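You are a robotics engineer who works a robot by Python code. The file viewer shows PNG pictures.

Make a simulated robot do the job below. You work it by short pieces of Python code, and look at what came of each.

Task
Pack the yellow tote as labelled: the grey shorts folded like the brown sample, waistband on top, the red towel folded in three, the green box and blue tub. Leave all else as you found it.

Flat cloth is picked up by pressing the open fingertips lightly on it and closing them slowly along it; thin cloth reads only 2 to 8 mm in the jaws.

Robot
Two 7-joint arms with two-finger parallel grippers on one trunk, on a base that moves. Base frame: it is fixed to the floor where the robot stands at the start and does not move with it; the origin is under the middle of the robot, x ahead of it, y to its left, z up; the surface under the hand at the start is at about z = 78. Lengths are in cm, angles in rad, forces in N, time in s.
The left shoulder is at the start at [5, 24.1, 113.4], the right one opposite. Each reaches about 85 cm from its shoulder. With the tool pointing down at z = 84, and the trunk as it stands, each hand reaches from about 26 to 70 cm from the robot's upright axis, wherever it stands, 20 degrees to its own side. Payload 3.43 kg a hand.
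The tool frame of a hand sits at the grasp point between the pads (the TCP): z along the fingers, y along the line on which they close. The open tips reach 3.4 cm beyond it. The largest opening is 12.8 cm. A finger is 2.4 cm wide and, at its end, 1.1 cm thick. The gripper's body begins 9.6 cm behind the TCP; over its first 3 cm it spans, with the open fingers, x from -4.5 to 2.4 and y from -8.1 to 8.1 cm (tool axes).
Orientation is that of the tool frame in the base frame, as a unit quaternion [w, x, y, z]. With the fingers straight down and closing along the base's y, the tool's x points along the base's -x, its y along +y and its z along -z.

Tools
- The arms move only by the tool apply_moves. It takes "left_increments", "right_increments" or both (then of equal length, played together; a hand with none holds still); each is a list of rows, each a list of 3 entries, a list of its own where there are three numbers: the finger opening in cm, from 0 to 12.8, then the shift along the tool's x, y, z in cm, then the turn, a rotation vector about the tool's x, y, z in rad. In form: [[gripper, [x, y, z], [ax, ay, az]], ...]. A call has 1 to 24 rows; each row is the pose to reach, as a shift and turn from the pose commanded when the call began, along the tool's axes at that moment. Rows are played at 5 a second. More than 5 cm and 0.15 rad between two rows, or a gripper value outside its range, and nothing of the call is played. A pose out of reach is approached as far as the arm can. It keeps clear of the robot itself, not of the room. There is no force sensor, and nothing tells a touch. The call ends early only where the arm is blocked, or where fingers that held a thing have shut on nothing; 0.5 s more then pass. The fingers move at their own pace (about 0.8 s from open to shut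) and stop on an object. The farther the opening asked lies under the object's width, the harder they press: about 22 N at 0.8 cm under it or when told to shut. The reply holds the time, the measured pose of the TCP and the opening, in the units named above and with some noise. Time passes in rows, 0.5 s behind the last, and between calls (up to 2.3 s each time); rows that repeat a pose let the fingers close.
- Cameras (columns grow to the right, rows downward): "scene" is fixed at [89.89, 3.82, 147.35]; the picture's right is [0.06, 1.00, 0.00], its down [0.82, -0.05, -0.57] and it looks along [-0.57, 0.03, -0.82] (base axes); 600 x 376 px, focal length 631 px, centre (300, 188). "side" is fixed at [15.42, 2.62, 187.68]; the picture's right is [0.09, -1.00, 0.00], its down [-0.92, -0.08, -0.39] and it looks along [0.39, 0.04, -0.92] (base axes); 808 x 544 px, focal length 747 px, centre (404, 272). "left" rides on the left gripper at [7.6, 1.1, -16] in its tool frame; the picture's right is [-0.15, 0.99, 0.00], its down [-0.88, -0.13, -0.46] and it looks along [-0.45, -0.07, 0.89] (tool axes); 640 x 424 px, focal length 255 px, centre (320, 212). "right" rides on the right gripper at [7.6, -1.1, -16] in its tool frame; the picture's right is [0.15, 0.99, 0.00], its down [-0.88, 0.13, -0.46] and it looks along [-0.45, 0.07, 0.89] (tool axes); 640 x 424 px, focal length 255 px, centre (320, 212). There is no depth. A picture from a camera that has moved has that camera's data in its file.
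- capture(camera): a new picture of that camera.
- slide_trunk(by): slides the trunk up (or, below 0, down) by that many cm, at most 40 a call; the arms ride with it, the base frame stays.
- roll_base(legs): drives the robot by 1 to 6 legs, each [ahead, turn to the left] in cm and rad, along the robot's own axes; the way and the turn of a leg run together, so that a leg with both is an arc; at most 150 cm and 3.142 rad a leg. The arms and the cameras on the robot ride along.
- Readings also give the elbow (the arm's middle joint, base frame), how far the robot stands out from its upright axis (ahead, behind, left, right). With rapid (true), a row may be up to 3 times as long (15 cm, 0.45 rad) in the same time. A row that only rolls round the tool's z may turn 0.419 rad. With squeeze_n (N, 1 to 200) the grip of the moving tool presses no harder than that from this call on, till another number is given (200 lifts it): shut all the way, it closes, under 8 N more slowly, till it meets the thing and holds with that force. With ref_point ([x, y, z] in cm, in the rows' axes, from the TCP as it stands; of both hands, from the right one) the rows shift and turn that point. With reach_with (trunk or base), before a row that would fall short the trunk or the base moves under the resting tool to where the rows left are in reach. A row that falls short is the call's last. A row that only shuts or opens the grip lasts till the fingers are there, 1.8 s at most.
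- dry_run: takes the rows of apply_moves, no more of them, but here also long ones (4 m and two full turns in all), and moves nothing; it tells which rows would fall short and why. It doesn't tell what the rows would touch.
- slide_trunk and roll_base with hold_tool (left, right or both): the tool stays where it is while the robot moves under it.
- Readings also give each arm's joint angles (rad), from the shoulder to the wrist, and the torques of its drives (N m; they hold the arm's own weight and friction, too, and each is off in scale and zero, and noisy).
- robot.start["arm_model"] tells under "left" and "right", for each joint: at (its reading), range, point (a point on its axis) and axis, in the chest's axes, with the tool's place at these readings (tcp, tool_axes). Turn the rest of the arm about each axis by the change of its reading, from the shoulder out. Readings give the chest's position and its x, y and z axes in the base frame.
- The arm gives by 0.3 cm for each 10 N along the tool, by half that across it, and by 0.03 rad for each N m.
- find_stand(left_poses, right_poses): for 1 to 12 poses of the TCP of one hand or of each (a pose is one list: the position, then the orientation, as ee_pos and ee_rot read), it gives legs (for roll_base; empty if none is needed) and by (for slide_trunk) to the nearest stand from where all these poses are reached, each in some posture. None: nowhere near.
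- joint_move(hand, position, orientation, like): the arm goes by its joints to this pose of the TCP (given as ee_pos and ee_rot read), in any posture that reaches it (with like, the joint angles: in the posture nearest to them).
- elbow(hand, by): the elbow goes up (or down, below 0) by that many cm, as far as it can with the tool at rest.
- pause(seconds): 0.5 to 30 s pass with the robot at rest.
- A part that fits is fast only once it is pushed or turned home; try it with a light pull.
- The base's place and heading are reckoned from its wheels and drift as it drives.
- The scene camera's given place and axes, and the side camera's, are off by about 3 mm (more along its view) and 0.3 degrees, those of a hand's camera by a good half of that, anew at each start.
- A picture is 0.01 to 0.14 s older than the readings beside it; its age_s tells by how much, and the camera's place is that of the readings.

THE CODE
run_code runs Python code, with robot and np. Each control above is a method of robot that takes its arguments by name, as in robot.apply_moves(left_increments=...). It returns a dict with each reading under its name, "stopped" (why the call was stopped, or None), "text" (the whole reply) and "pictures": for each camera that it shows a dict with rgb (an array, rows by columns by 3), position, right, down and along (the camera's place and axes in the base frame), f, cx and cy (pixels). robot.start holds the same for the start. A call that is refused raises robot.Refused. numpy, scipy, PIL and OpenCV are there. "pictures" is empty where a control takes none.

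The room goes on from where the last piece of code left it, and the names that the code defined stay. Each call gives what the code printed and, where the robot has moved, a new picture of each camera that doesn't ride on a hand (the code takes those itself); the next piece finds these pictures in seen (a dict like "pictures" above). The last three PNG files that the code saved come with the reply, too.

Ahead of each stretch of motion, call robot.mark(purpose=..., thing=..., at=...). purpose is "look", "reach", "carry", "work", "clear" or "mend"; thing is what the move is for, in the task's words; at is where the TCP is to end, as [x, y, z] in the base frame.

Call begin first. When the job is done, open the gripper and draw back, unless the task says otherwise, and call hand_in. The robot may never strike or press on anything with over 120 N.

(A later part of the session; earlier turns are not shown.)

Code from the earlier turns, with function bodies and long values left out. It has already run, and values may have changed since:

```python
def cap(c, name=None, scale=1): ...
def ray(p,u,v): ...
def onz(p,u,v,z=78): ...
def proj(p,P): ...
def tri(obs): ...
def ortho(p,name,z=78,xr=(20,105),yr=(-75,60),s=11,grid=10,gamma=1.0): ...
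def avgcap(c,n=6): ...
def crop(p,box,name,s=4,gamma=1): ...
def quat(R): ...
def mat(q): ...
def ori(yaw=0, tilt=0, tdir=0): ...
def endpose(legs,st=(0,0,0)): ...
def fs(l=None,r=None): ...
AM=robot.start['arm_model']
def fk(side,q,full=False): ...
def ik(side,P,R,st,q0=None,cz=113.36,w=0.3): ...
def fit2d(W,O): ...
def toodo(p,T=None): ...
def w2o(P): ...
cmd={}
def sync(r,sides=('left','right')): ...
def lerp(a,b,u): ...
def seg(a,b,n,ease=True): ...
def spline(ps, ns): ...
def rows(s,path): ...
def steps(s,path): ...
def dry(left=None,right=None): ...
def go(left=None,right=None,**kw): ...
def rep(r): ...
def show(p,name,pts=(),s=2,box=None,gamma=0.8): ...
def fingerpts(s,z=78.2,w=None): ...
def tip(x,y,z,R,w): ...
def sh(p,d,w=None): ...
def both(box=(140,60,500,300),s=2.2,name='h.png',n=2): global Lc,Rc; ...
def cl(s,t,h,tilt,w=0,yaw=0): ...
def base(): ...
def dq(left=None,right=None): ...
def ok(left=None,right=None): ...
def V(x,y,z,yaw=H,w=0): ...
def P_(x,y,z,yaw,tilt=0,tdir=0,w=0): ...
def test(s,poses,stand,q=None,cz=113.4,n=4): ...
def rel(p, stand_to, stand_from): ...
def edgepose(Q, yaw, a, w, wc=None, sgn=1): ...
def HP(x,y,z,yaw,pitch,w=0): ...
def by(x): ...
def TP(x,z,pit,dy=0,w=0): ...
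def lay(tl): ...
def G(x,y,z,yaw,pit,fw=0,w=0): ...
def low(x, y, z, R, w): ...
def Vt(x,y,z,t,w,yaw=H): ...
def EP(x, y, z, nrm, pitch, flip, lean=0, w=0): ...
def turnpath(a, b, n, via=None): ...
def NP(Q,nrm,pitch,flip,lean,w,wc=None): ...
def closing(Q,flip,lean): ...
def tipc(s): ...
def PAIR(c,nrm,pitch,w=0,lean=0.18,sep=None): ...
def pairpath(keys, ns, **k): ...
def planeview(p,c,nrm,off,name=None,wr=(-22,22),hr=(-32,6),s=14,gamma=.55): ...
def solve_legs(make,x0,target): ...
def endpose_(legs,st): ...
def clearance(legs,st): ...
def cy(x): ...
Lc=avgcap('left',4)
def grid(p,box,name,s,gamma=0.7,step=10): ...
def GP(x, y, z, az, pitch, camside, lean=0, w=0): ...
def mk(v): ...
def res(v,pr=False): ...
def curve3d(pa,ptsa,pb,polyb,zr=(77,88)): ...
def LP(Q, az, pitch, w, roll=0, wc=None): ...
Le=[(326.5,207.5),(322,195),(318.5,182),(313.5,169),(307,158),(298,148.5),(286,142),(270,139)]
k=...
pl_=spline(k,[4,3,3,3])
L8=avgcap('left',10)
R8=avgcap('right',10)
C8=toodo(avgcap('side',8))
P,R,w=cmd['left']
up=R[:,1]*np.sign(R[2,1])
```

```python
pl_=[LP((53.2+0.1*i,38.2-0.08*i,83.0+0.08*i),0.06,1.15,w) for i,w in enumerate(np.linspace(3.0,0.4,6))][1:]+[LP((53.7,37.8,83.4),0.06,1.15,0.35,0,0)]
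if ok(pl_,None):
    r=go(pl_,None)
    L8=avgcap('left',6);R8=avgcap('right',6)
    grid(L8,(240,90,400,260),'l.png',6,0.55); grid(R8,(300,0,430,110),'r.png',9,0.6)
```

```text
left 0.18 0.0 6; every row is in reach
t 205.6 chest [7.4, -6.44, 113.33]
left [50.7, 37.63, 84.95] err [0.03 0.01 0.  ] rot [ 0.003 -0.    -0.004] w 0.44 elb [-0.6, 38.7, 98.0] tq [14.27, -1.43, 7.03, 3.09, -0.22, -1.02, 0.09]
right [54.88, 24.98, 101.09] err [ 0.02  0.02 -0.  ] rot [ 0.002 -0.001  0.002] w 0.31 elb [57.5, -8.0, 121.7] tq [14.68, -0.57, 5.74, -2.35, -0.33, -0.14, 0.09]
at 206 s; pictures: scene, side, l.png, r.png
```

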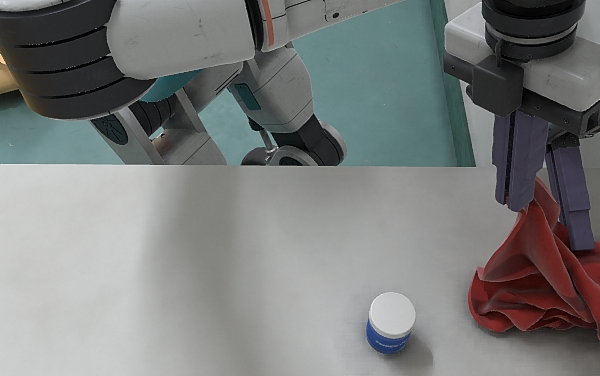

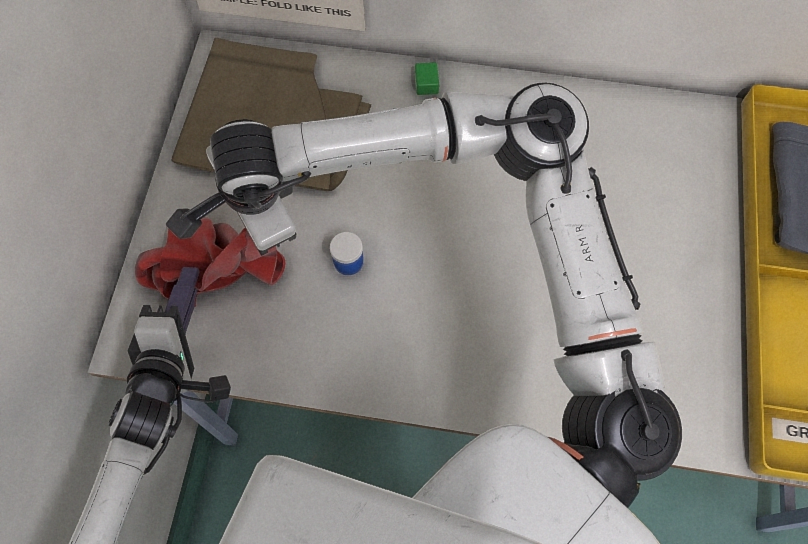

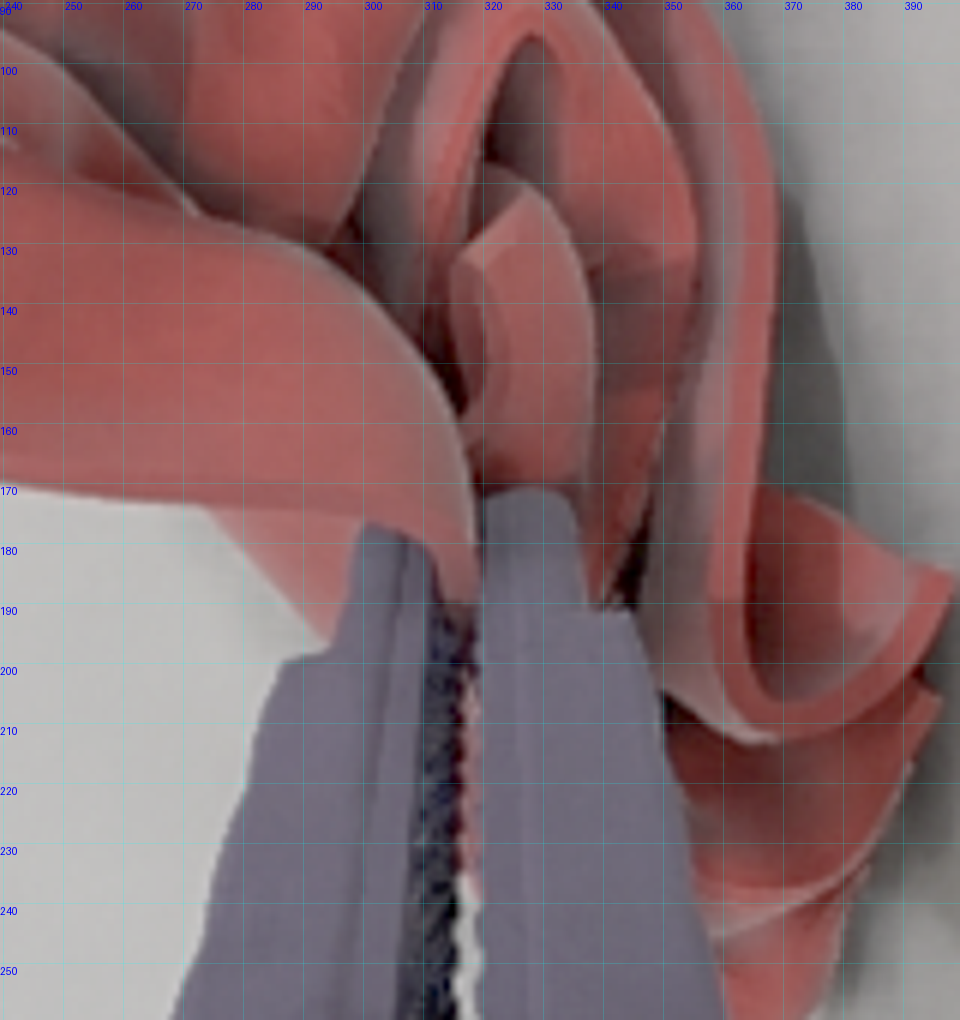

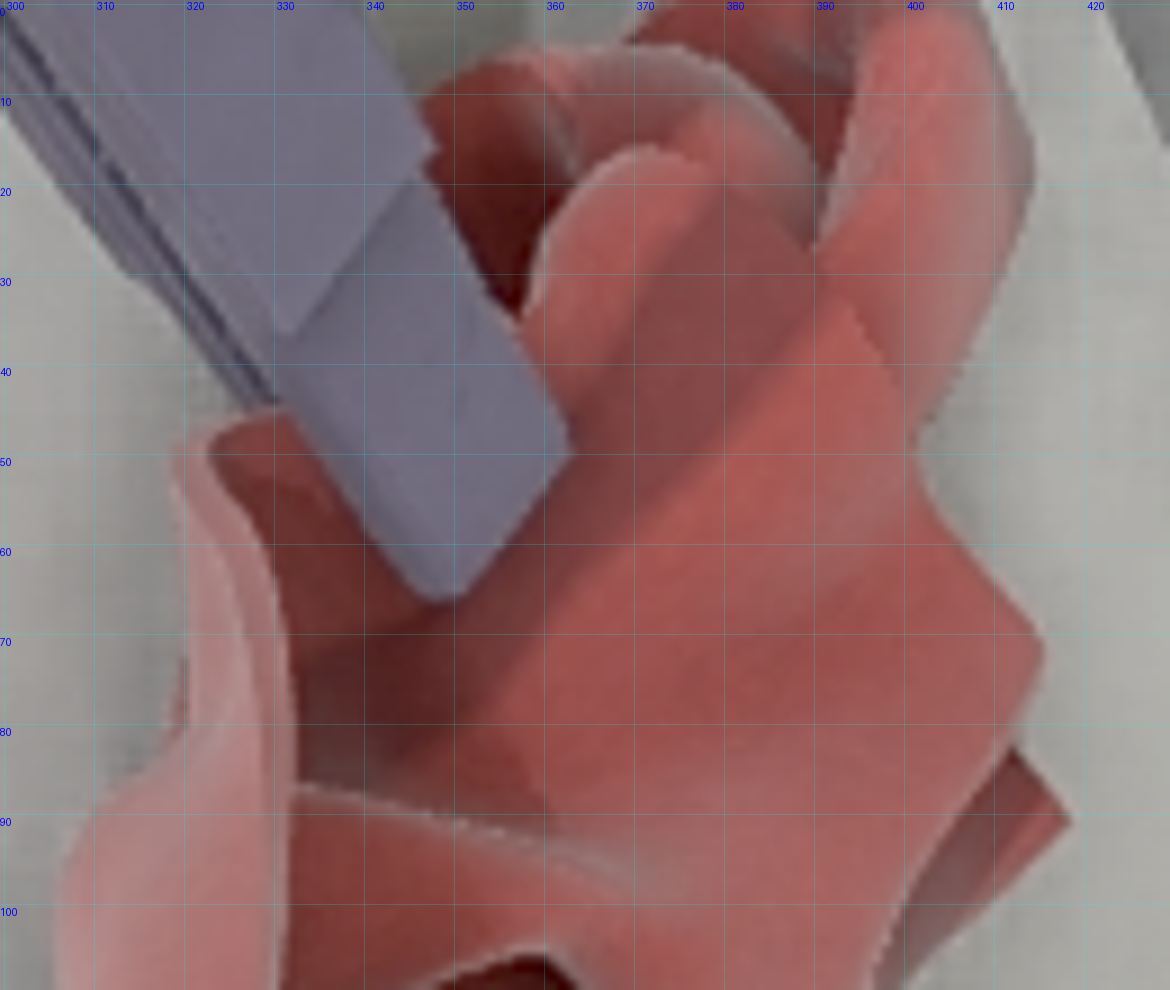

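```python
b=base(); NH=b[2]+np.pi
c0=np.array([54.5,32.5,0])
a1,b1=PAIR(c0+[0,0,104],NH-0.3,0.6,0,0.15,20.5)
a2,b2=PAIR(c0+[0,0,122],NH,0.75,0,0.15,21.5)
Lm=lerp(cmd['left'],a1,0.4); Lm=(Lm[0]+[0,0,1],Lm[1],0); Rm=lerp(cmd['right'],b1,0.4)
pl_=spline([cmd['left'],Lm,a1,a2],[5,6,9]); pr_=spline([cmd['right'],Rm,b1,b2],[5,6,9])
print([round(float(np.linalg.norm((p[0]+3.4*p[1][:,2])-(q[0]+3.4*q[1][:,2]))),1) for p,q in zip(pl_,pr_)])
cl=lambda p,s:p[0]+p[1]@np.array([7.6,s*1.1,-16])
print([round(float(np.linalg.norm(cl(p,1)-cl(q,-1))),1) for p,q in zip(pl_,pr_)])
test('left',[cmd['left'],Lm,a1,a2],b);test('right',[cmd['right'],Rm,b1,b2],b)
if ok(pl_,pr_):
    robot.mark(purpose='carry',thing='red towel',at=np.round(a2[0],1).tolist())
    r=go(pl_,pr_)
    both((0,0,640,424),1.3)
```

```text
[18.2, 17.7, 17.3, 17.1, 17.1, 17.3, 17.8, 18.5, 19.2, 19.9, 20.5, 20.9, 21.2, 21.5, 21.7, 21.9, 21.9, 21.8, 21.7, 21.5]
[25.8, 23.6, 21.5, 19.5, 17.5, 15.5, 13.7, 12.4, 11.6, 11.3, 11.3, 11.7, 12.1, 12.4, 12.6, 12.7, 12.7, 12.6, 12.5, 12.3]
   [51. 38. 85.] [ 1.    0.41 -1.35  1.47 -2.57  0.39 -1.04] 0.0 [-0.6 38.6 97.9]
   [49. 39. 95.] [ 1.24  0.42 -1.28  1.62 -2.31  0.88 -0.92] 0.0 [  1.1  41.  104.5]
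   [ 47.  40. 107.] [ 1.59  0.26 -1.18  1.37 -1.94  1.43 -0.86] 0.0 [  6.5  40.1 114.7]
   [ 44.  38. 124.] [ 1.93  0.15 -1.11  1.31 -1.98  1.69 -0.55] 0.0 [  8.   36.6 125.1]
   [ 55.  25. 101.] [ 1.89  0.59 -1.69  1.59 -1.53  1.53 -0.32] 0.0 [ 57.5  -7.9 121.7]
   [ 56.  24. 103.] [ 1.94  0.69 -1.68  1.73 -1.63  1.48 -0.28] 0.0 [ 58.3 -11.3 122.2]
   [ 59.  22. 107.] [ 1.99  0.85 -1.67  1.91 -1.79  1.4  -0.24] 0.0 [ 59.  -16.1 122.1]
   [ 62.  24. 124.] [ 2.17  0.81 -1.49  1.55 -1.56  1.44 -0.84] 0.0 [ 57.4 -16.7 126.4]
left 2.1 0.069 20; right 2.77 0.037 20; every row is in reach
t 210.1 chest [7.41, -6.43, 113.22]
left [44.33, 37.87, 124.46] err [-0.01  0.    0.  ] rot [-0.001 -0.002 -0.003] w 0.44 elb [7.6, 36.6, 125.5] tq [13.78, 0.06, 5.46, -1.35, -0.81, -0.76, 0.16]
right [61.81, 23.65, 124.48] err [0.06 0.06 0.02] rot [-0.001 -0.001 -0.001] w 0.31 elb [57.3, -16.7, 126.5] tq [12.96, -4.18, 5.11, -3.38, -0.56, -0.71, -0.15]
at 210 s; pictures: scene, side, h.png
```

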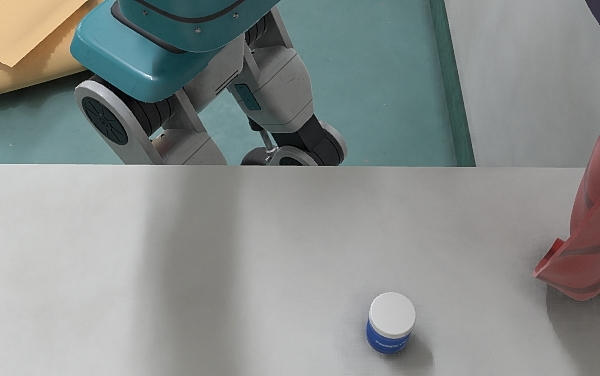

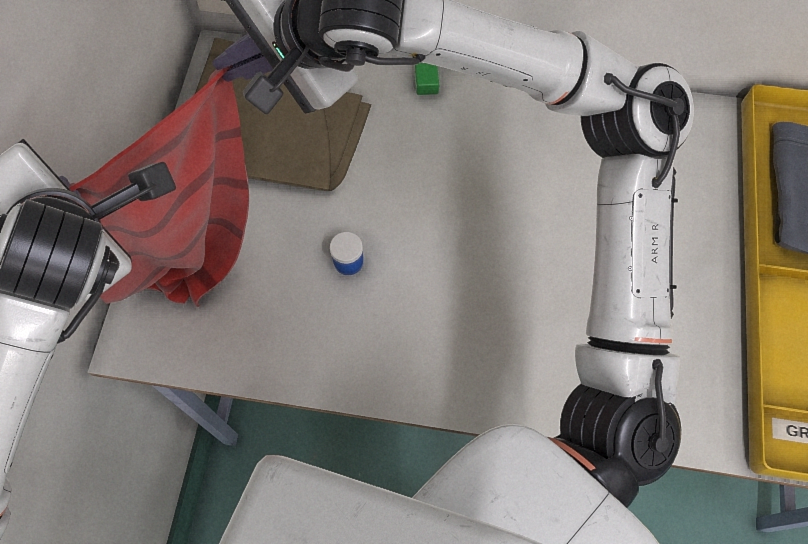

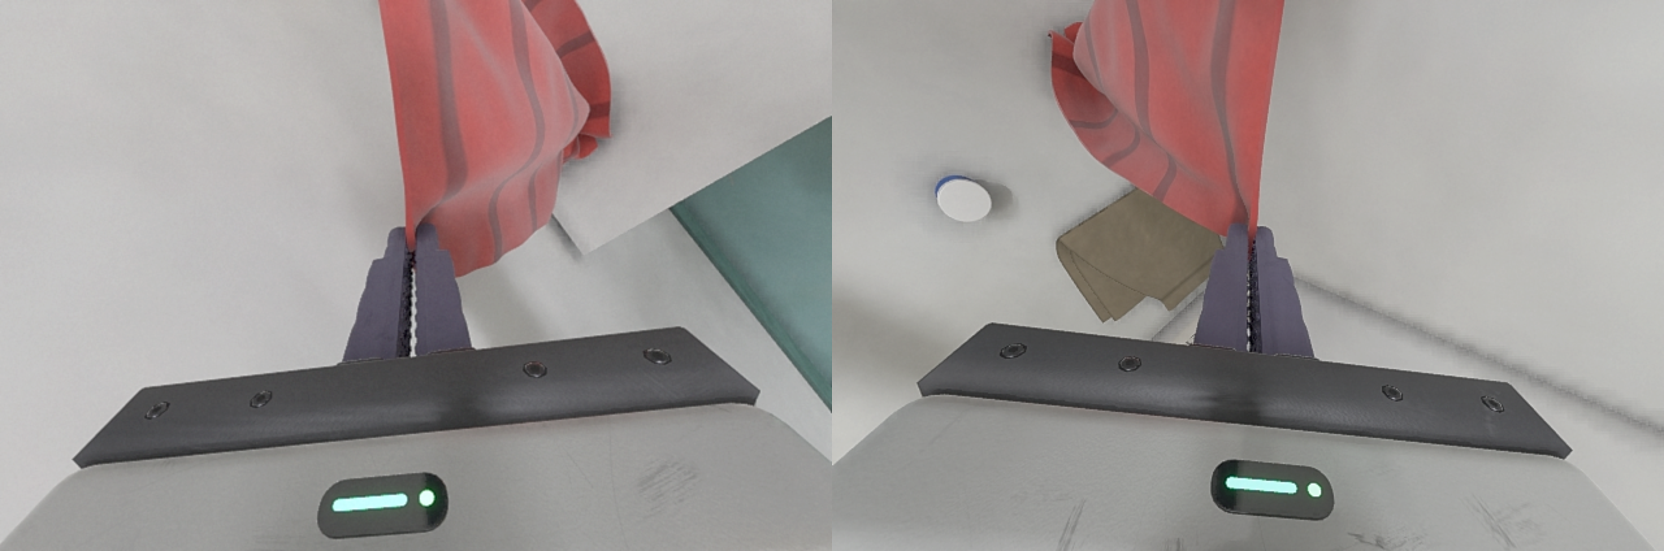

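```python
C9=toodo(avgcap('side',4)); crop(C9,(40,20,320,330),'c.png',4,0.7)
for z,pit,d in((134,0.95,0),(141,1.05,0),(146,1.15,0),(141,1.05,-5)):
    a3,b3=PAIR(c0+[0,0,z]+d*np.array([np.cos(b[2]),np.sin(b[2]),0]),NH,pit,0,0.15,21.3)
    print(z); test('left',[a3],b);test('right',[b3],b)
```

```text
134
   [ 44.  37. 136.] [ 2.14  0.1  -1.12  1.14 -2.    1.64 -0.65] 0.0 [  7.3  33.3 130.9]
   [ 61.  23. 136.] [ 2.32  0.73 -1.45  1.4  -1.6   1.44 -0.92] 0.0 [ 55.3 -16.4 130.2]
141
   [ 44.  37. 143.] [ 2.26  0.03 -1.11  0.96 -2.02  1.59 -0.76] 0.0 [  7.4  30.3 133.8]
   [ 61.  23. 143.] [ 2.4   0.65 -1.43  1.25 -1.61  1.44 -1.  ] 0.0 [ 53.5 -15.5 132.6]
146
   [ 44.  37. 147.] [ 2.34 -0.01 -1.12  0.85 -2.05  1.53 -0.82] 0.0 [  7.3  28.3 135.5]
   [ 61.  23. 147.] [ 2.45  0.61 -1.42  1.16 -1.64  1.4  -1.04] 0.0 [ 52.3 -15.1 134.1]
141
   [ 41.  33. 143.] [ 2.28  0.09 -1.07  1.16 -1.99  1.71 -0.64] 0.0 [  5.8  31.1 134.3]
   [ 58.  19. 143.] [ 2.45  0.73 -1.4   1.42 -1.59  1.52 -0.9 ] 0.0 [ 53.8 -18.3 132.4]
at 212 s; pictures: c.png
```

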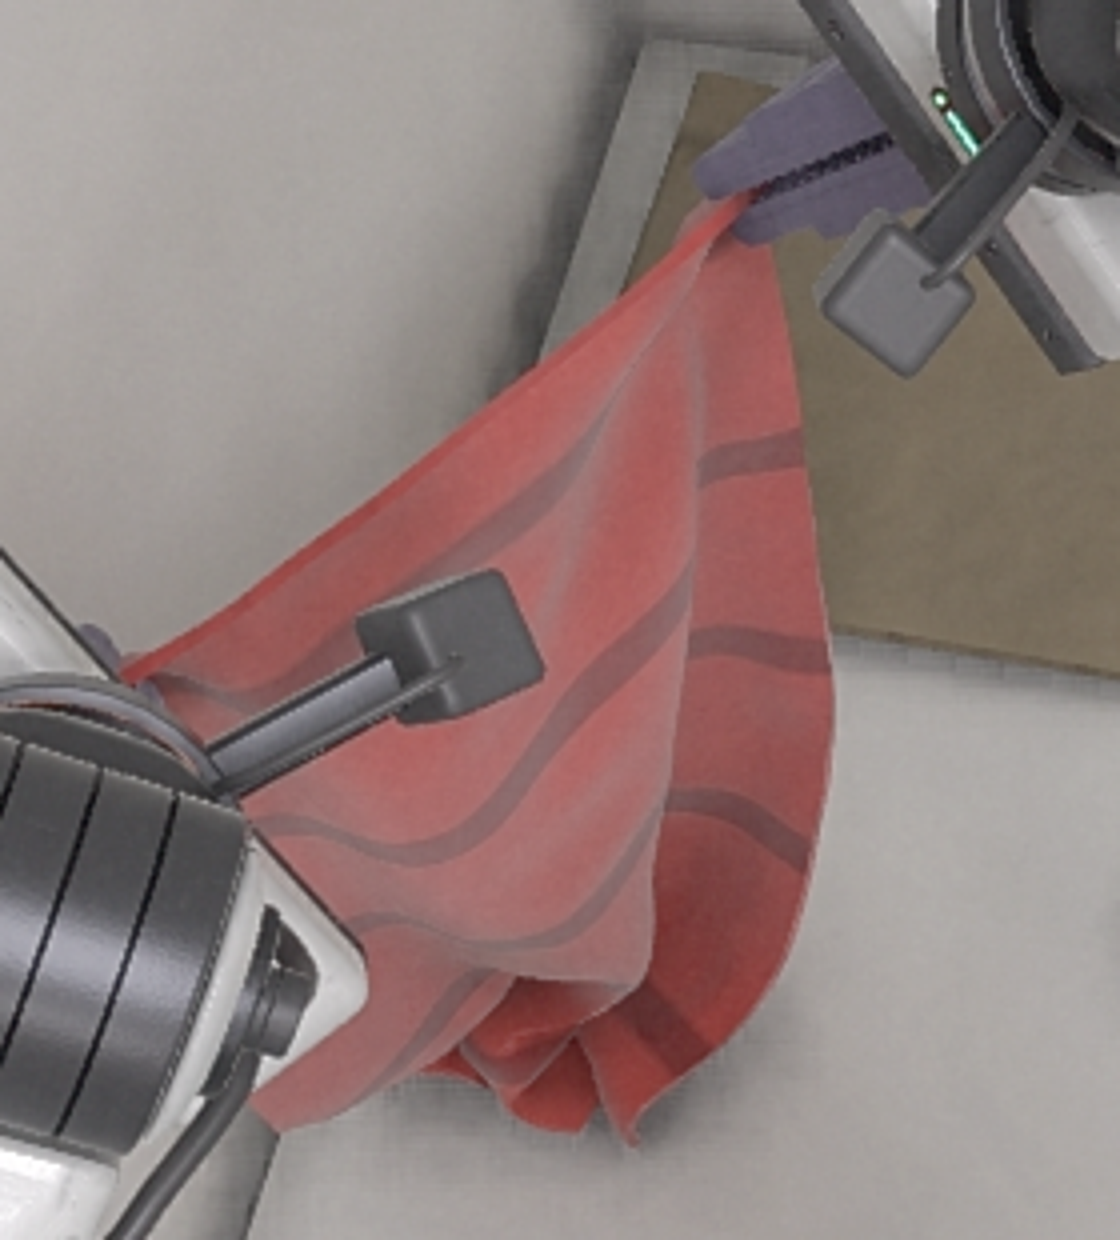

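```python
a3,b3=PAIR(c0+[0,0,137]-1.5*np.array([np.cos(b[2]),np.sin(b[2]),0]),NH,0.95,0,0.15,21.3)
pl_=seg(cmd['left'],a3,9); pr_=seg(cmd['right'],b3,9)
if ok(pl_,pr_):
    r=go(pl_,pr_)
    both((0,0,640,424),1.3)
```

```text
left 2.03 0.028 9; right 2.03 0.028 9; every row is in reach
t 214.3 chest [7.41, -6.44, 113.25]
left [43.23, 36.28, 138.95] err [ 0.04 -0.02 -0.01] rot [ 0.002 -0.    -0.005] w 0.44 elb [7.2, 31.5, 132.7] tq [12.35, 2.05, 4.24, -1.3, -0.87, -0.87, 0.06]
right [60.52, 22.16, 138.93] err [ 0.08  0.01 -0.03] rot [ 0.003  0.001 -0.   ] w 0.31 elb [54.3, -16.1, 131.5] tq [10.51, -3.35, 4.27, -2.01, -0.66, -1.23, 0.02]
at 214 s; pictures: scene, side, h.png
```

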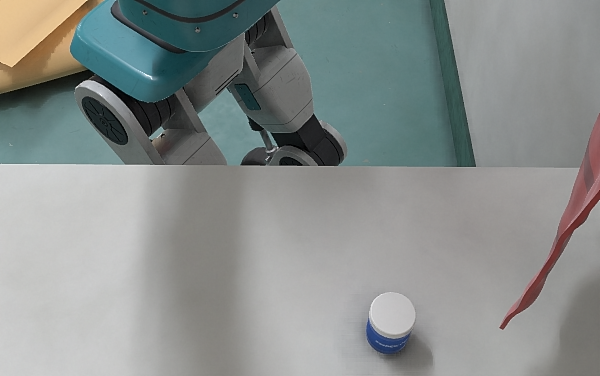

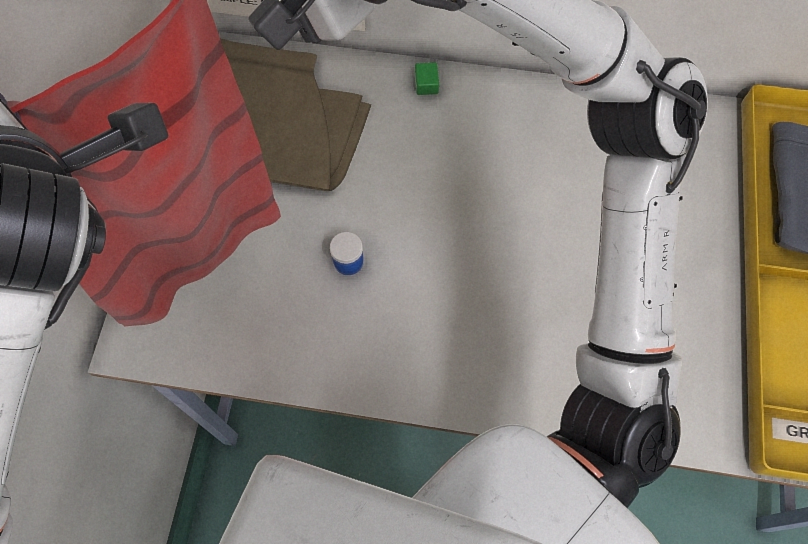

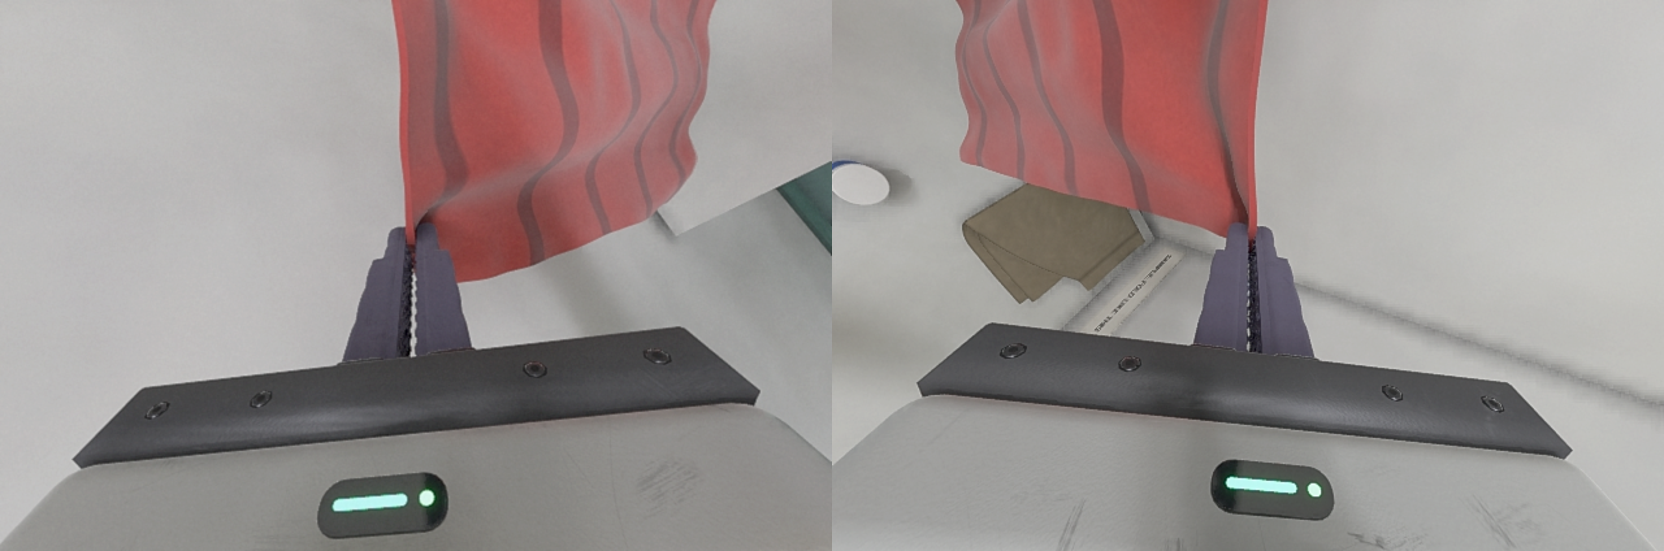

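```python
L9=avgcap('left',2);R9=avgcap('right',2);C9=toodo(avgcap('side',2));S9=toodo(avgcap('scene',2)); S9['cx']-=7.3; S9['cy']+=1
grid(R9,(80,0,340,200),'r.png',4); grid(C9,(0,0,320,340),'c.png',3); grid(S9,(460,100,600,376),'s.png',3)
print(tipc('left'),tipc('right'))
```

```text
[ 45.31390737  38.09358581 137.        ] [ 61.78371753  24.58672262 137.        ]
at 217 s; pictures: r.png, c.png, s.png
```

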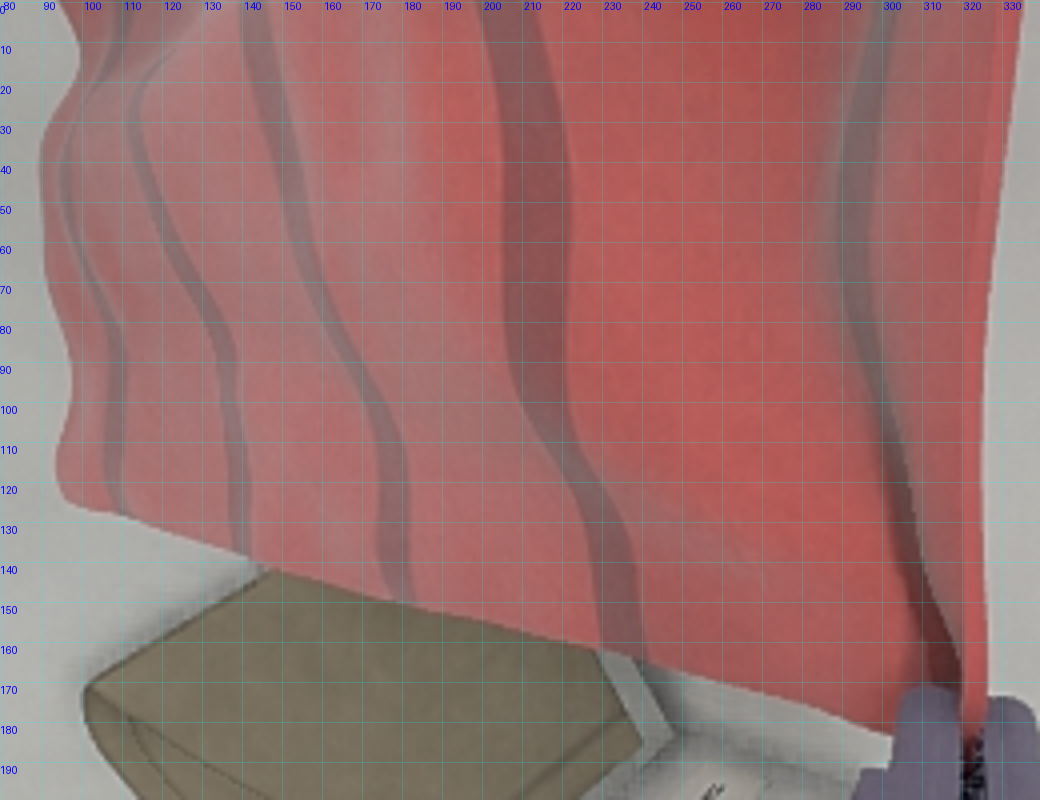

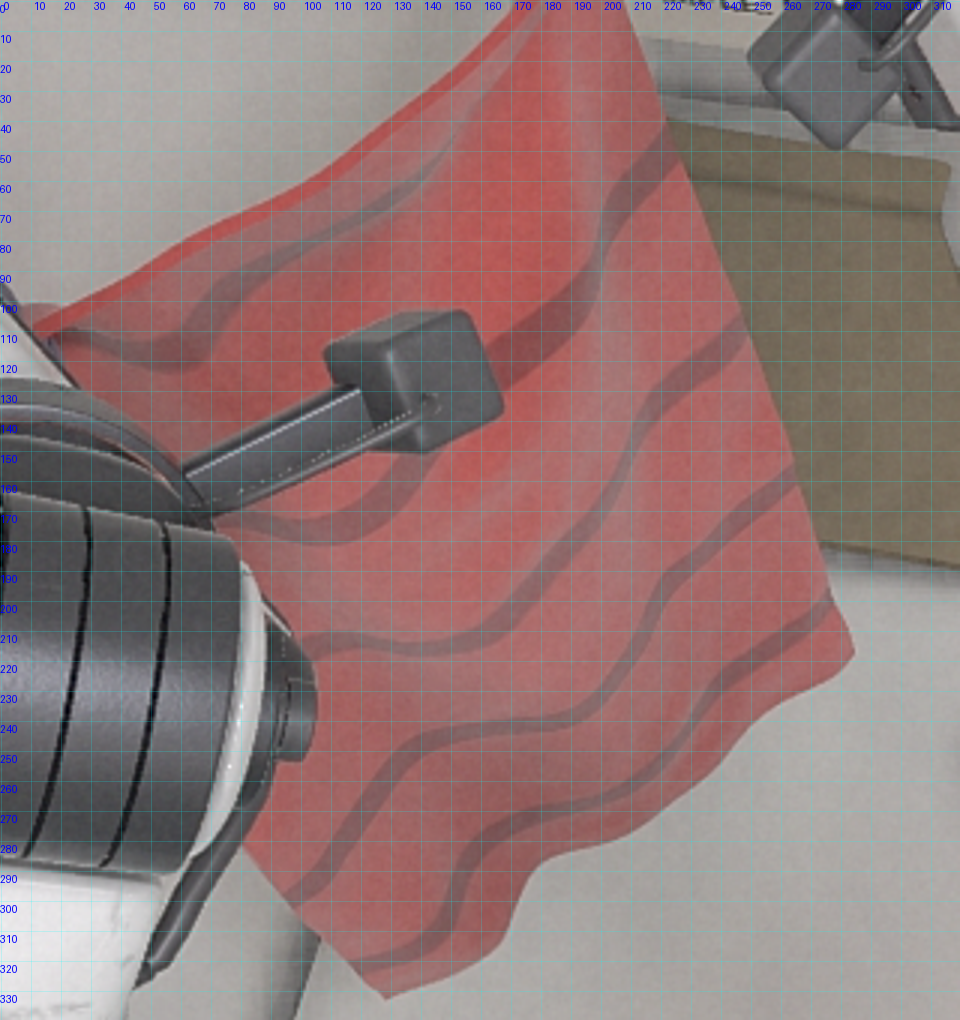

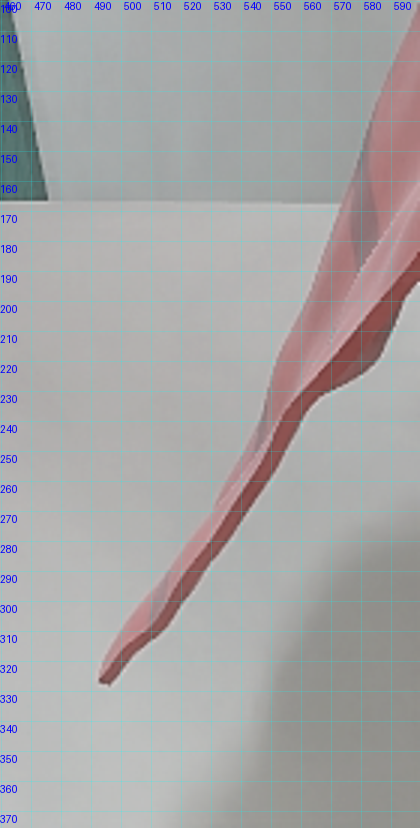

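```python
X,e=tri([(R9,96,125),(C9,284.5,217.5),(S9,494,327)]); print(X,e)
Xl=onz(C9,128.5,332,X[2]); print(Xl,np.linalg.norm(Xl-X))
for o in ([(R9,109,128),(C9,277,199)],[(R9,140,140),(C9,264,157)],[(R9,180,150.5),(C9,247.5,106)],[(R9,235,163),(C9,225,46)]): print(tri(o))
ST=np.array([7.4,-6.44,-0.086]); fx=np.array([np.cos(ST[2]),np.sin(ST[2]),0]); N1=ST[2]+np.pi
def PR(d,z,pit,w=0,sep=21.3,lean=0.15,dy=0): return PAIR(np.r_[ST[:2],z]+d*fx+dy*np.array([-fx[1],fx[0],0]),N1,pit,w,lean,sep)
ks=[PR(60,137,0.95),PR(73,127,0.9),PR(60,112,0.7),PR(45,97,0.4),PR(42,92,0.0),PR(50,86,-0.3),PR(55,80,-0.6),PR(55,80,-0.8),PR(73,79,0.4)]
test('left',[k[0] for k in ks],ST); test('right',[k[1] for k in ks],ST)
print(AM['left']['range'])
```

```text
[63.04115675 24.66561751 85.76759856] [array([-1. ,  0.3]), array([-1.8, -0.6]), array([-1.2,  0.2])]
[42.9519155  44.04836364 85.76759856] 27.91538037405034
(array([63.08351504, 24.840554  , 91.36009044]), [array([-0.7,  0.7]), array([-1.1,  0.1])])
(array([ 63.70873672,  24.91590098, 101.89008663]), [array([-0.3,  0.3]), array([-0.5,  0. ])])
(array([ 62.86228475,  24.59890589, 114.61253608]), [array([-1. ,  0.6]), array([-1.2, -0.3])])
(array([ 61.20023631,  24.07507434, 127.22707035]), [array([-0.9, -0.1]), array([-0.6, -0.7])])
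   [ 65.  -0. 139.] [ 2.15  0.35 -1.06  1.22 -1.93  1.69 -0.82] 0.0 [ 39.5  24.  130.5]
   [ 78.  -1. 129.] [ 1.96  0.23 -1.14  0.9  -2.01  1.4  -1.01] 0.0 [ 42.8  20.2 125.8]
   [ 66.  -0. 115.] [ 1.73  0.56 -1.16  1.7  -1.93  1.59 -0.55] 0.0 [ 42.4  29.6 118.4]
   [ 52.   1. 100.] [ 1.51  0.71 -1.21  2.17 -1.8   1.65 -0.21] 0.0 [ 40.7  33.8 112.6]
   [50.  1. 95.] [ 1.43  0.65 -1.23  1.91 -1.54  1.71 -0.32] 0.0 [ 41.5  32.1 110.4]
   [59.  0. 89.] [ 1.39  0.36 -1.3   1.12 -1.49  1.8  -0.76] 0.0 [ 44.5  23.6 108.6]
   [65. -0. 83.] [ 1.4  -0.08 -1.37  0.13 -1.52  1.88 -1.28] 4.51 [ 44.3  10.3 108.4]
   [66. -0. 82.] [ 1.39 -0.06 -1.72  0.13 -1.13  1.96 -1.25] 8.39 [ 44.3  10.7 107.7]
   [80. -1. 82.] [ 1.42 -0.13 -1.79  0.06 -1.3   1.02 -1.44] 1.59 [ 43.9   8.7 108.3]
   [ 63. -22. 139.] [ 2.37  0.42 -1.45  1.22 -1.61  1.47 -0.78] 0.0 [ 29.5 -43.3 134.5]
   [ 77. -24. 129.] [ 2.12  0.27 -1.53  0.9  -1.68  1.23 -0.96] 0.0 [ 35.5 -39.5 129.4]
   [ 64. -23. 115.] [ 2.06  0.61 -1.6   1.7  -1.7   1.31 -0.49] 0.0 [ 32.3 -49.  125.7]
   [ 50. -21. 100.] [ 1.94  0.75 -1.67  2.17 -1.64  1.33 -0.16] 0.0 [ 31.  -52.5 121.8]
   [ 48. -21.  95.] [ 1.81  0.68 -1.68  1.91 -1.33  1.41 -0.36] 0.0 [ 33.4 -50.9 119.1]
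   [ 57. -22.  89.] [ 1.61  0.37 -1.7   1.12 -1.18  1.59 -0.81] 0.0 [ 39.  -42.8 114.2]
   [ 63. -22.  83.] [ 1.42 -0.08 -1.75  0.13 -1.14  1.86 -1.29] 4.5 [ 40.9 -29.2 108.4]
   [ 64. -22.  82.] [ 1.4  -0.06 -1.85  0.13 -1.    1.95 -1.26] 8.38 [ 40.8 -29.6 107.7]
   [ 78. -24.  82.] [ 1.42 -0.13 -1.9   0.06 -1.18  1.01 -1.44] 1.59 [ 40.8 -27.6 108.1]
[[-1.15192, 2.96706], [-0.40143, 2.56563], [-2.56563, 2.56563], [0.03491, 2.51327], [-2.86234, 2.86234], [-2.00713, 2.00713], [-3.00197, 3.00197]]
at 217 s; pictures: none, as the robot has not moved
```

```python
b=base()
robot.mark(purpose='carry',thing='red towel',at=[65.0,0.0,139.0])
r=robot.roll_base(legs=[[0.0,float(-0.086-b[2])]]); sync(r); print(r['text'])
both((0,0,640,424),1.3)
```

```text
t: 220.1
left_ee_pos: [62.77, -12.93, 138.92]
left_ee_rot: [0.256, -0.566, 0.682, -0.385]
left_width: 0.44
left_joint angles: [2.215, 0.065, -1.103, 1.058, -1.969, 1.667, -0.691]
left_joint torques: [12.62, 1.38, 4.54, -1.98, -0.8, -0.75, -0.05]
left_elbow: [39.1, 14.7, 132.6]
right_ee_pos: [60.46, -35.12, 138.88]
right_ee_rot: [0.294, 0.637, 0.618, 0.355]
right_width: 0.31
right_joint angles: [2.372, 0.693, -1.426, 1.328, -1.573, 1.501, -0.946]
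right_joint torques: [10.88, -3.23, 4.35, -2.95, -0.58, -1.14, 0.03]
right_elbow: [25.1, -51.0, 131.5]
trunk travel left (down, up): [-30.4, 9.7]
robot x, y, heading: [7.19, -6.49, -0.104]
stands out: [59.0, 28.0, 32.0, 49.0]
chest position: [7.4, -6.46, 113.25]
chest axes: [[0.9944, -0.1056, -0.0001], [0.1056, 0.9944, 0.0002], [0.0, -0.0002, 1.0]]
at 220 s; pictures: scene, side, h.png
```

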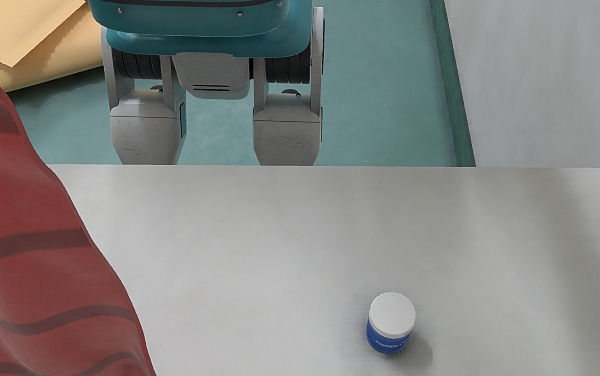

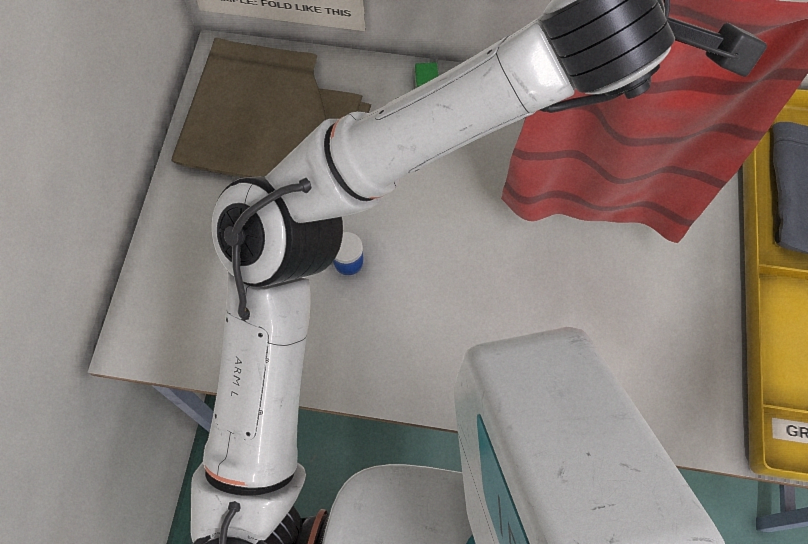

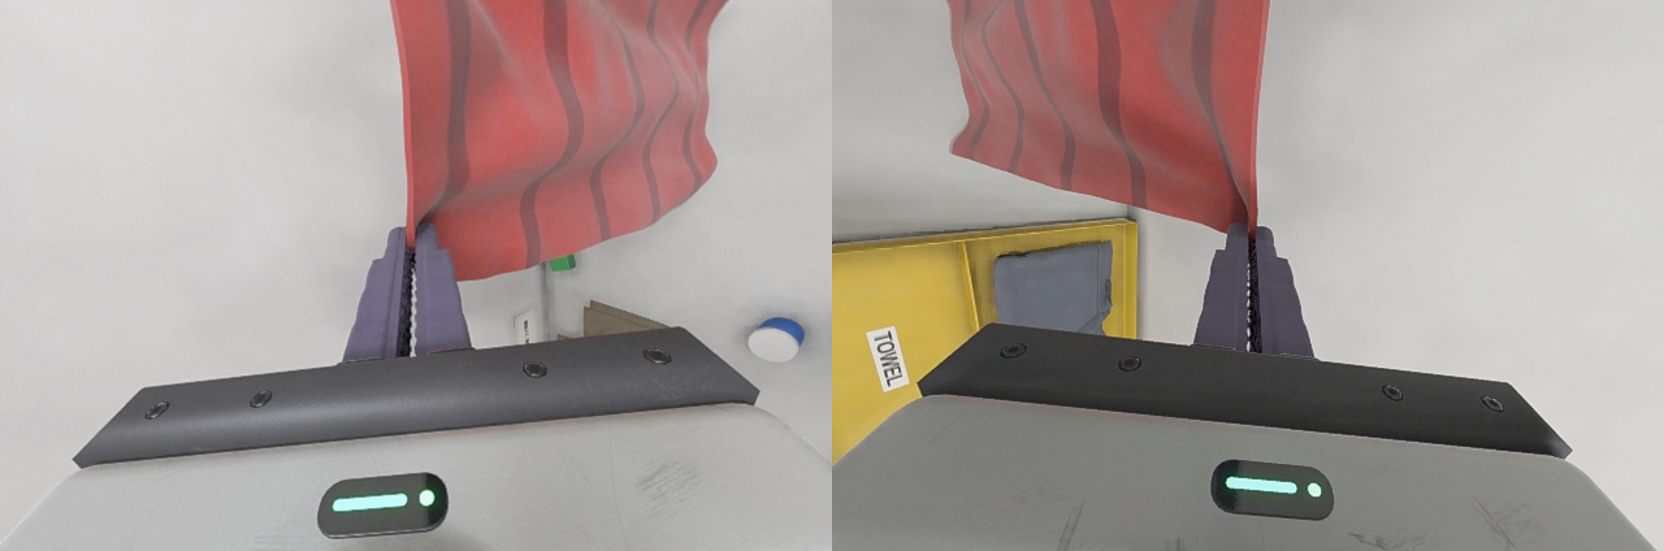

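```python
print(onz(Lc,595,264,83.5))
b=base(); ST=np.array([b[0],b[1],-0.104]); fx=np.array([np.cos(ST[2]),np.sin(ST[2]),0]); fy=np.array([-fx[1],fx[0],0]); N1=ST[2]+np.pi
def PR(d,z,pit,w=0,sep=21.3,lean=0.15,dy=-2): return PAIR(np.r_[ST[:2],z]+d*fx+dy*fy,N1,pit,w,lean,sep)
def PP(ks,ns):
    return spline([cmd['left']]+[k[0] for k in ks],ns),spline([cmd['right']]+[k[1] for k in ks],ns)
k=PR(77,131.5,0.95)
pl_=seg(cmd['left'],k[0],14); pr_=seg(cmd['right'],k[1],14)
if ok(pl_,pr_):
    robot.mark(purpose='work',thing='red towel',at=np.round(k[0][0],1).tolist())
    r=go(pl_,pr_)
    both((0,0,640,424),1.3)
```

```text
[59.91358105 14.65412902 83.5       ]
left 1.93 0.0 14; right 1.93 0.0 14; left hand would fall short: row 14 (row 14: joint 4 at its end (1 is at the shoulder); short by 0.9 cm and 0.0 rad; the last pose is in reach with the trunk moved by 5.0 cm; with reach_with the robot looks for a place from which the rows are in reach)
at 223 s; pictures: scene, side
```

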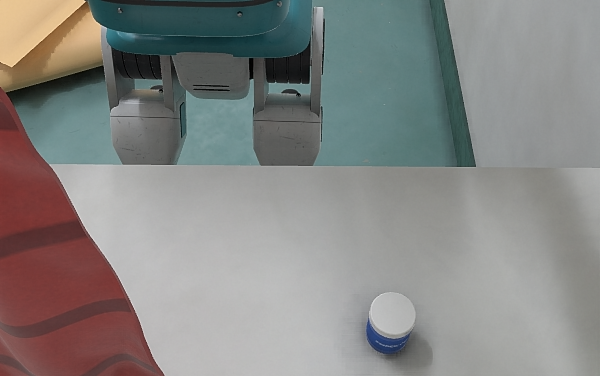

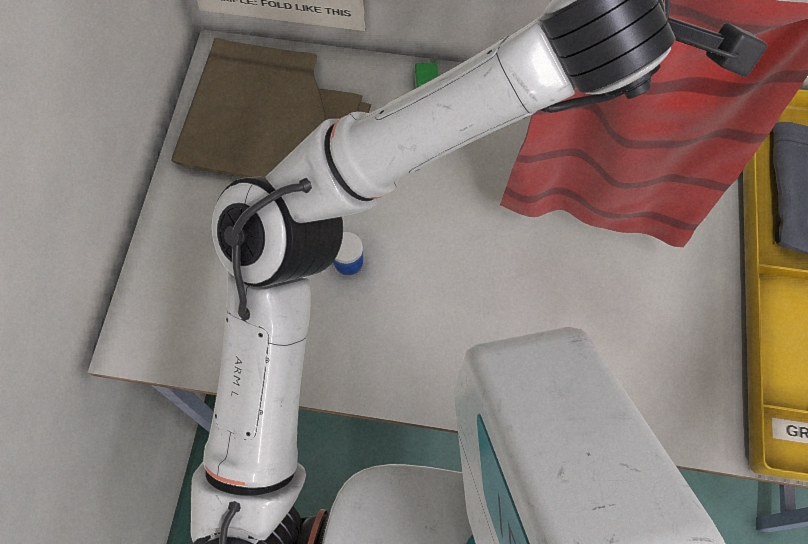

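```python
k=PR(75.5,131,1.02)
pl_=seg(cmd['left'],k[0],14); pr_=seg(cmd['right'],k[1],14)
if ok(pl_,pr_):
    robot.mark(purpose='work',thing='red towel',at=np.round(k[0][0],1).tolist())
    r=go(pl_,pr_)
    both((0,0,640,424),1.3)
```

```text
left 1.82 0.006 14; right 1.82 0.006 14; every row is in reach
t 228.0 chest [7.4, -6.45, 113.25]
left [80.55, -4.88, 132.84] err [-0.04  0.01  0.08] rot [ 0.004 -0.001  0.002] w 0.44 elb [42.5, 16.4, 127.4] tq [16.64, -0.46, 3.92, 0.9, -0.47, -1.04, 0.02]
right [78.26, -27.09, 132.74] err [-0.02 -0.   -0.02] rot [ 0.004 -0.002 -0.002] w 0.31 elb [34.8, -39.7, 129.4] tq [16.48, 0.35, 4.15, -1.6, -0.5, -1.17, 0.06]
at 228 s; pictures: scene, side, h.png
```

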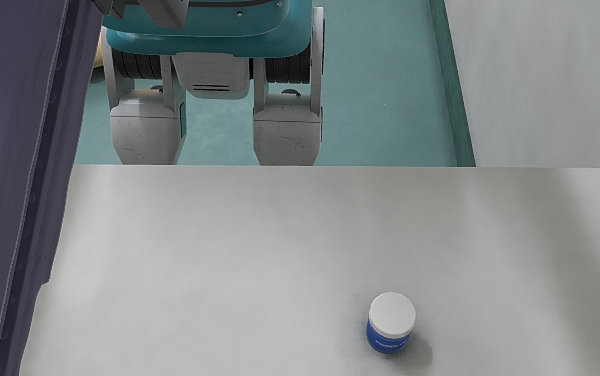

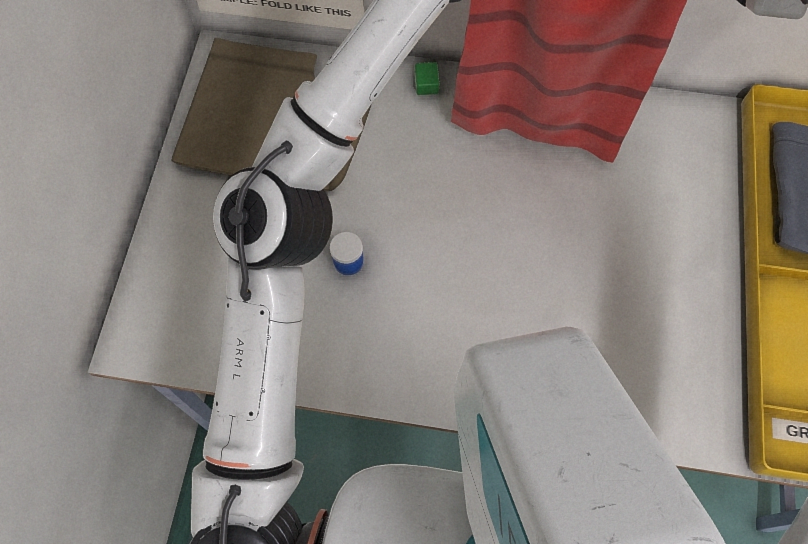

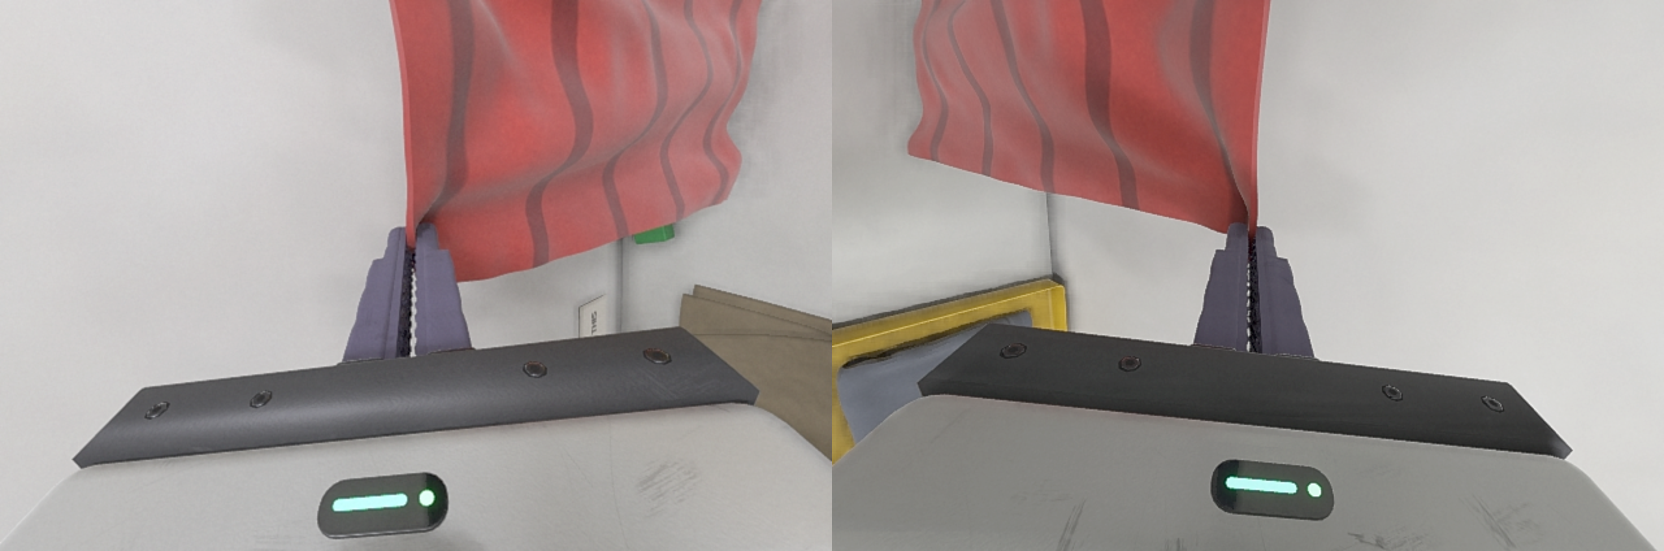

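```python
ks=[PR(71,129,0.98),PR(64,125.3,0.9),PR(54,116,0.75),PR(42,103.5,0.45),PR(32.5,94.5,0.1)]
pl_,pr_=PP(ks,[3,3,6,8,7])
if ok(pl_[:24],pr_[:24]):
    test('left',[k[0] for k in ks],ST); test('right',[k[1] for k in ks],ST)
    robot.mark(purpose='work',thing='red towel',at=np.round(ks[-1][0][0],1).tolist())
    pl_,pr_=PP(ks,[3,3,5,7,6])
    if ok(pl_,pr_):
        r=go(pl_,pr_)
        both((0,0,640,424),1.3)
```

```text
left 2.75 0.05 24; right 2.75 0.05 24; every row is in reach
   [ 76.  -4. 131.] [ 1.98  0.27 -1.18  1.07 -2.03  1.39 -0.88] 0.0 [ 42.9  20.7 126.2]
   [ 69.  -4. 127.] [ 1.95  0.41 -1.16  1.42 -1.98  1.55 -0.68] 0.0 [ 42.7  24.8 124.9]
   [ 60.  -3. 118.] [ 1.85  0.56 -1.14  1.86 -1.86  1.69 -0.38] 0.0 [ 42.3  29.  121.6]
   [ 49.  -2. 107.] [ 1.69  0.63 -1.16  2.2  -1.65  1.74 -0.07] 0.0 [ 42.3  31.1 117.4]
   [40. -1. 98.] [ 1.52  0.66 -1.22  2.31 -1.49  1.69  0.07] 0.0 [ 42.2  31.7 112.9]
   [ 74. -27. 131.] [ 2.15  0.41 -1.51  1.11 -1.75  1.22 -0.87] 0.0 [ 33.1 -43.9 129.4]
   [ 67. -26. 127.] [ 2.17  0.56 -1.51  1.46 -1.72  1.33 -0.68] 0.0 [ 30.7 -48.  129. ]
   [ 57. -25. 118.] [ 2.15  0.74 -1.52  1.9  -1.65  1.41 -0.41] 0.0 [ 28.  -52.3 126.8]
   [ 46. -24. 107.] [ 2.07  0.84 -1.56  2.25 -1.49  1.44 -0.17] 0.0 [ 26.9 -54.7 124. ]
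   [ 38. -23.  98.] [ 1.93  0.86 -1.63  2.36 -1.34  1.4  -0.09] 0.0 [ 27.7 -55.2 120.9]
left 2.7 0.058 24; right 2.7 0.058 24; every row is in reach
t 235.1 chest [7.4, -6.45, 113.22]
left [40.24, -0.59, 97.99] err [-0.1   0.1   0.14] rot [-0.002  0.006  0.003] w 0.44 elb [42.2, 31.9, 113.2] tq [9.88, -0.09, 5.57, -1.52, 0.08, -0.26, 0.07]
right [38.02, -22.89, 97.8] err [-0.   -0.   -0.05] rot [-0.001  0.004  0.004] w 0.29 elb [27.7, -55.2, 120.7] tq [9.24, -2.03, 4.64, -2.87, 0.07, -0.1, -0.05]
at 235 s; pictures: scene, side, h.png
```

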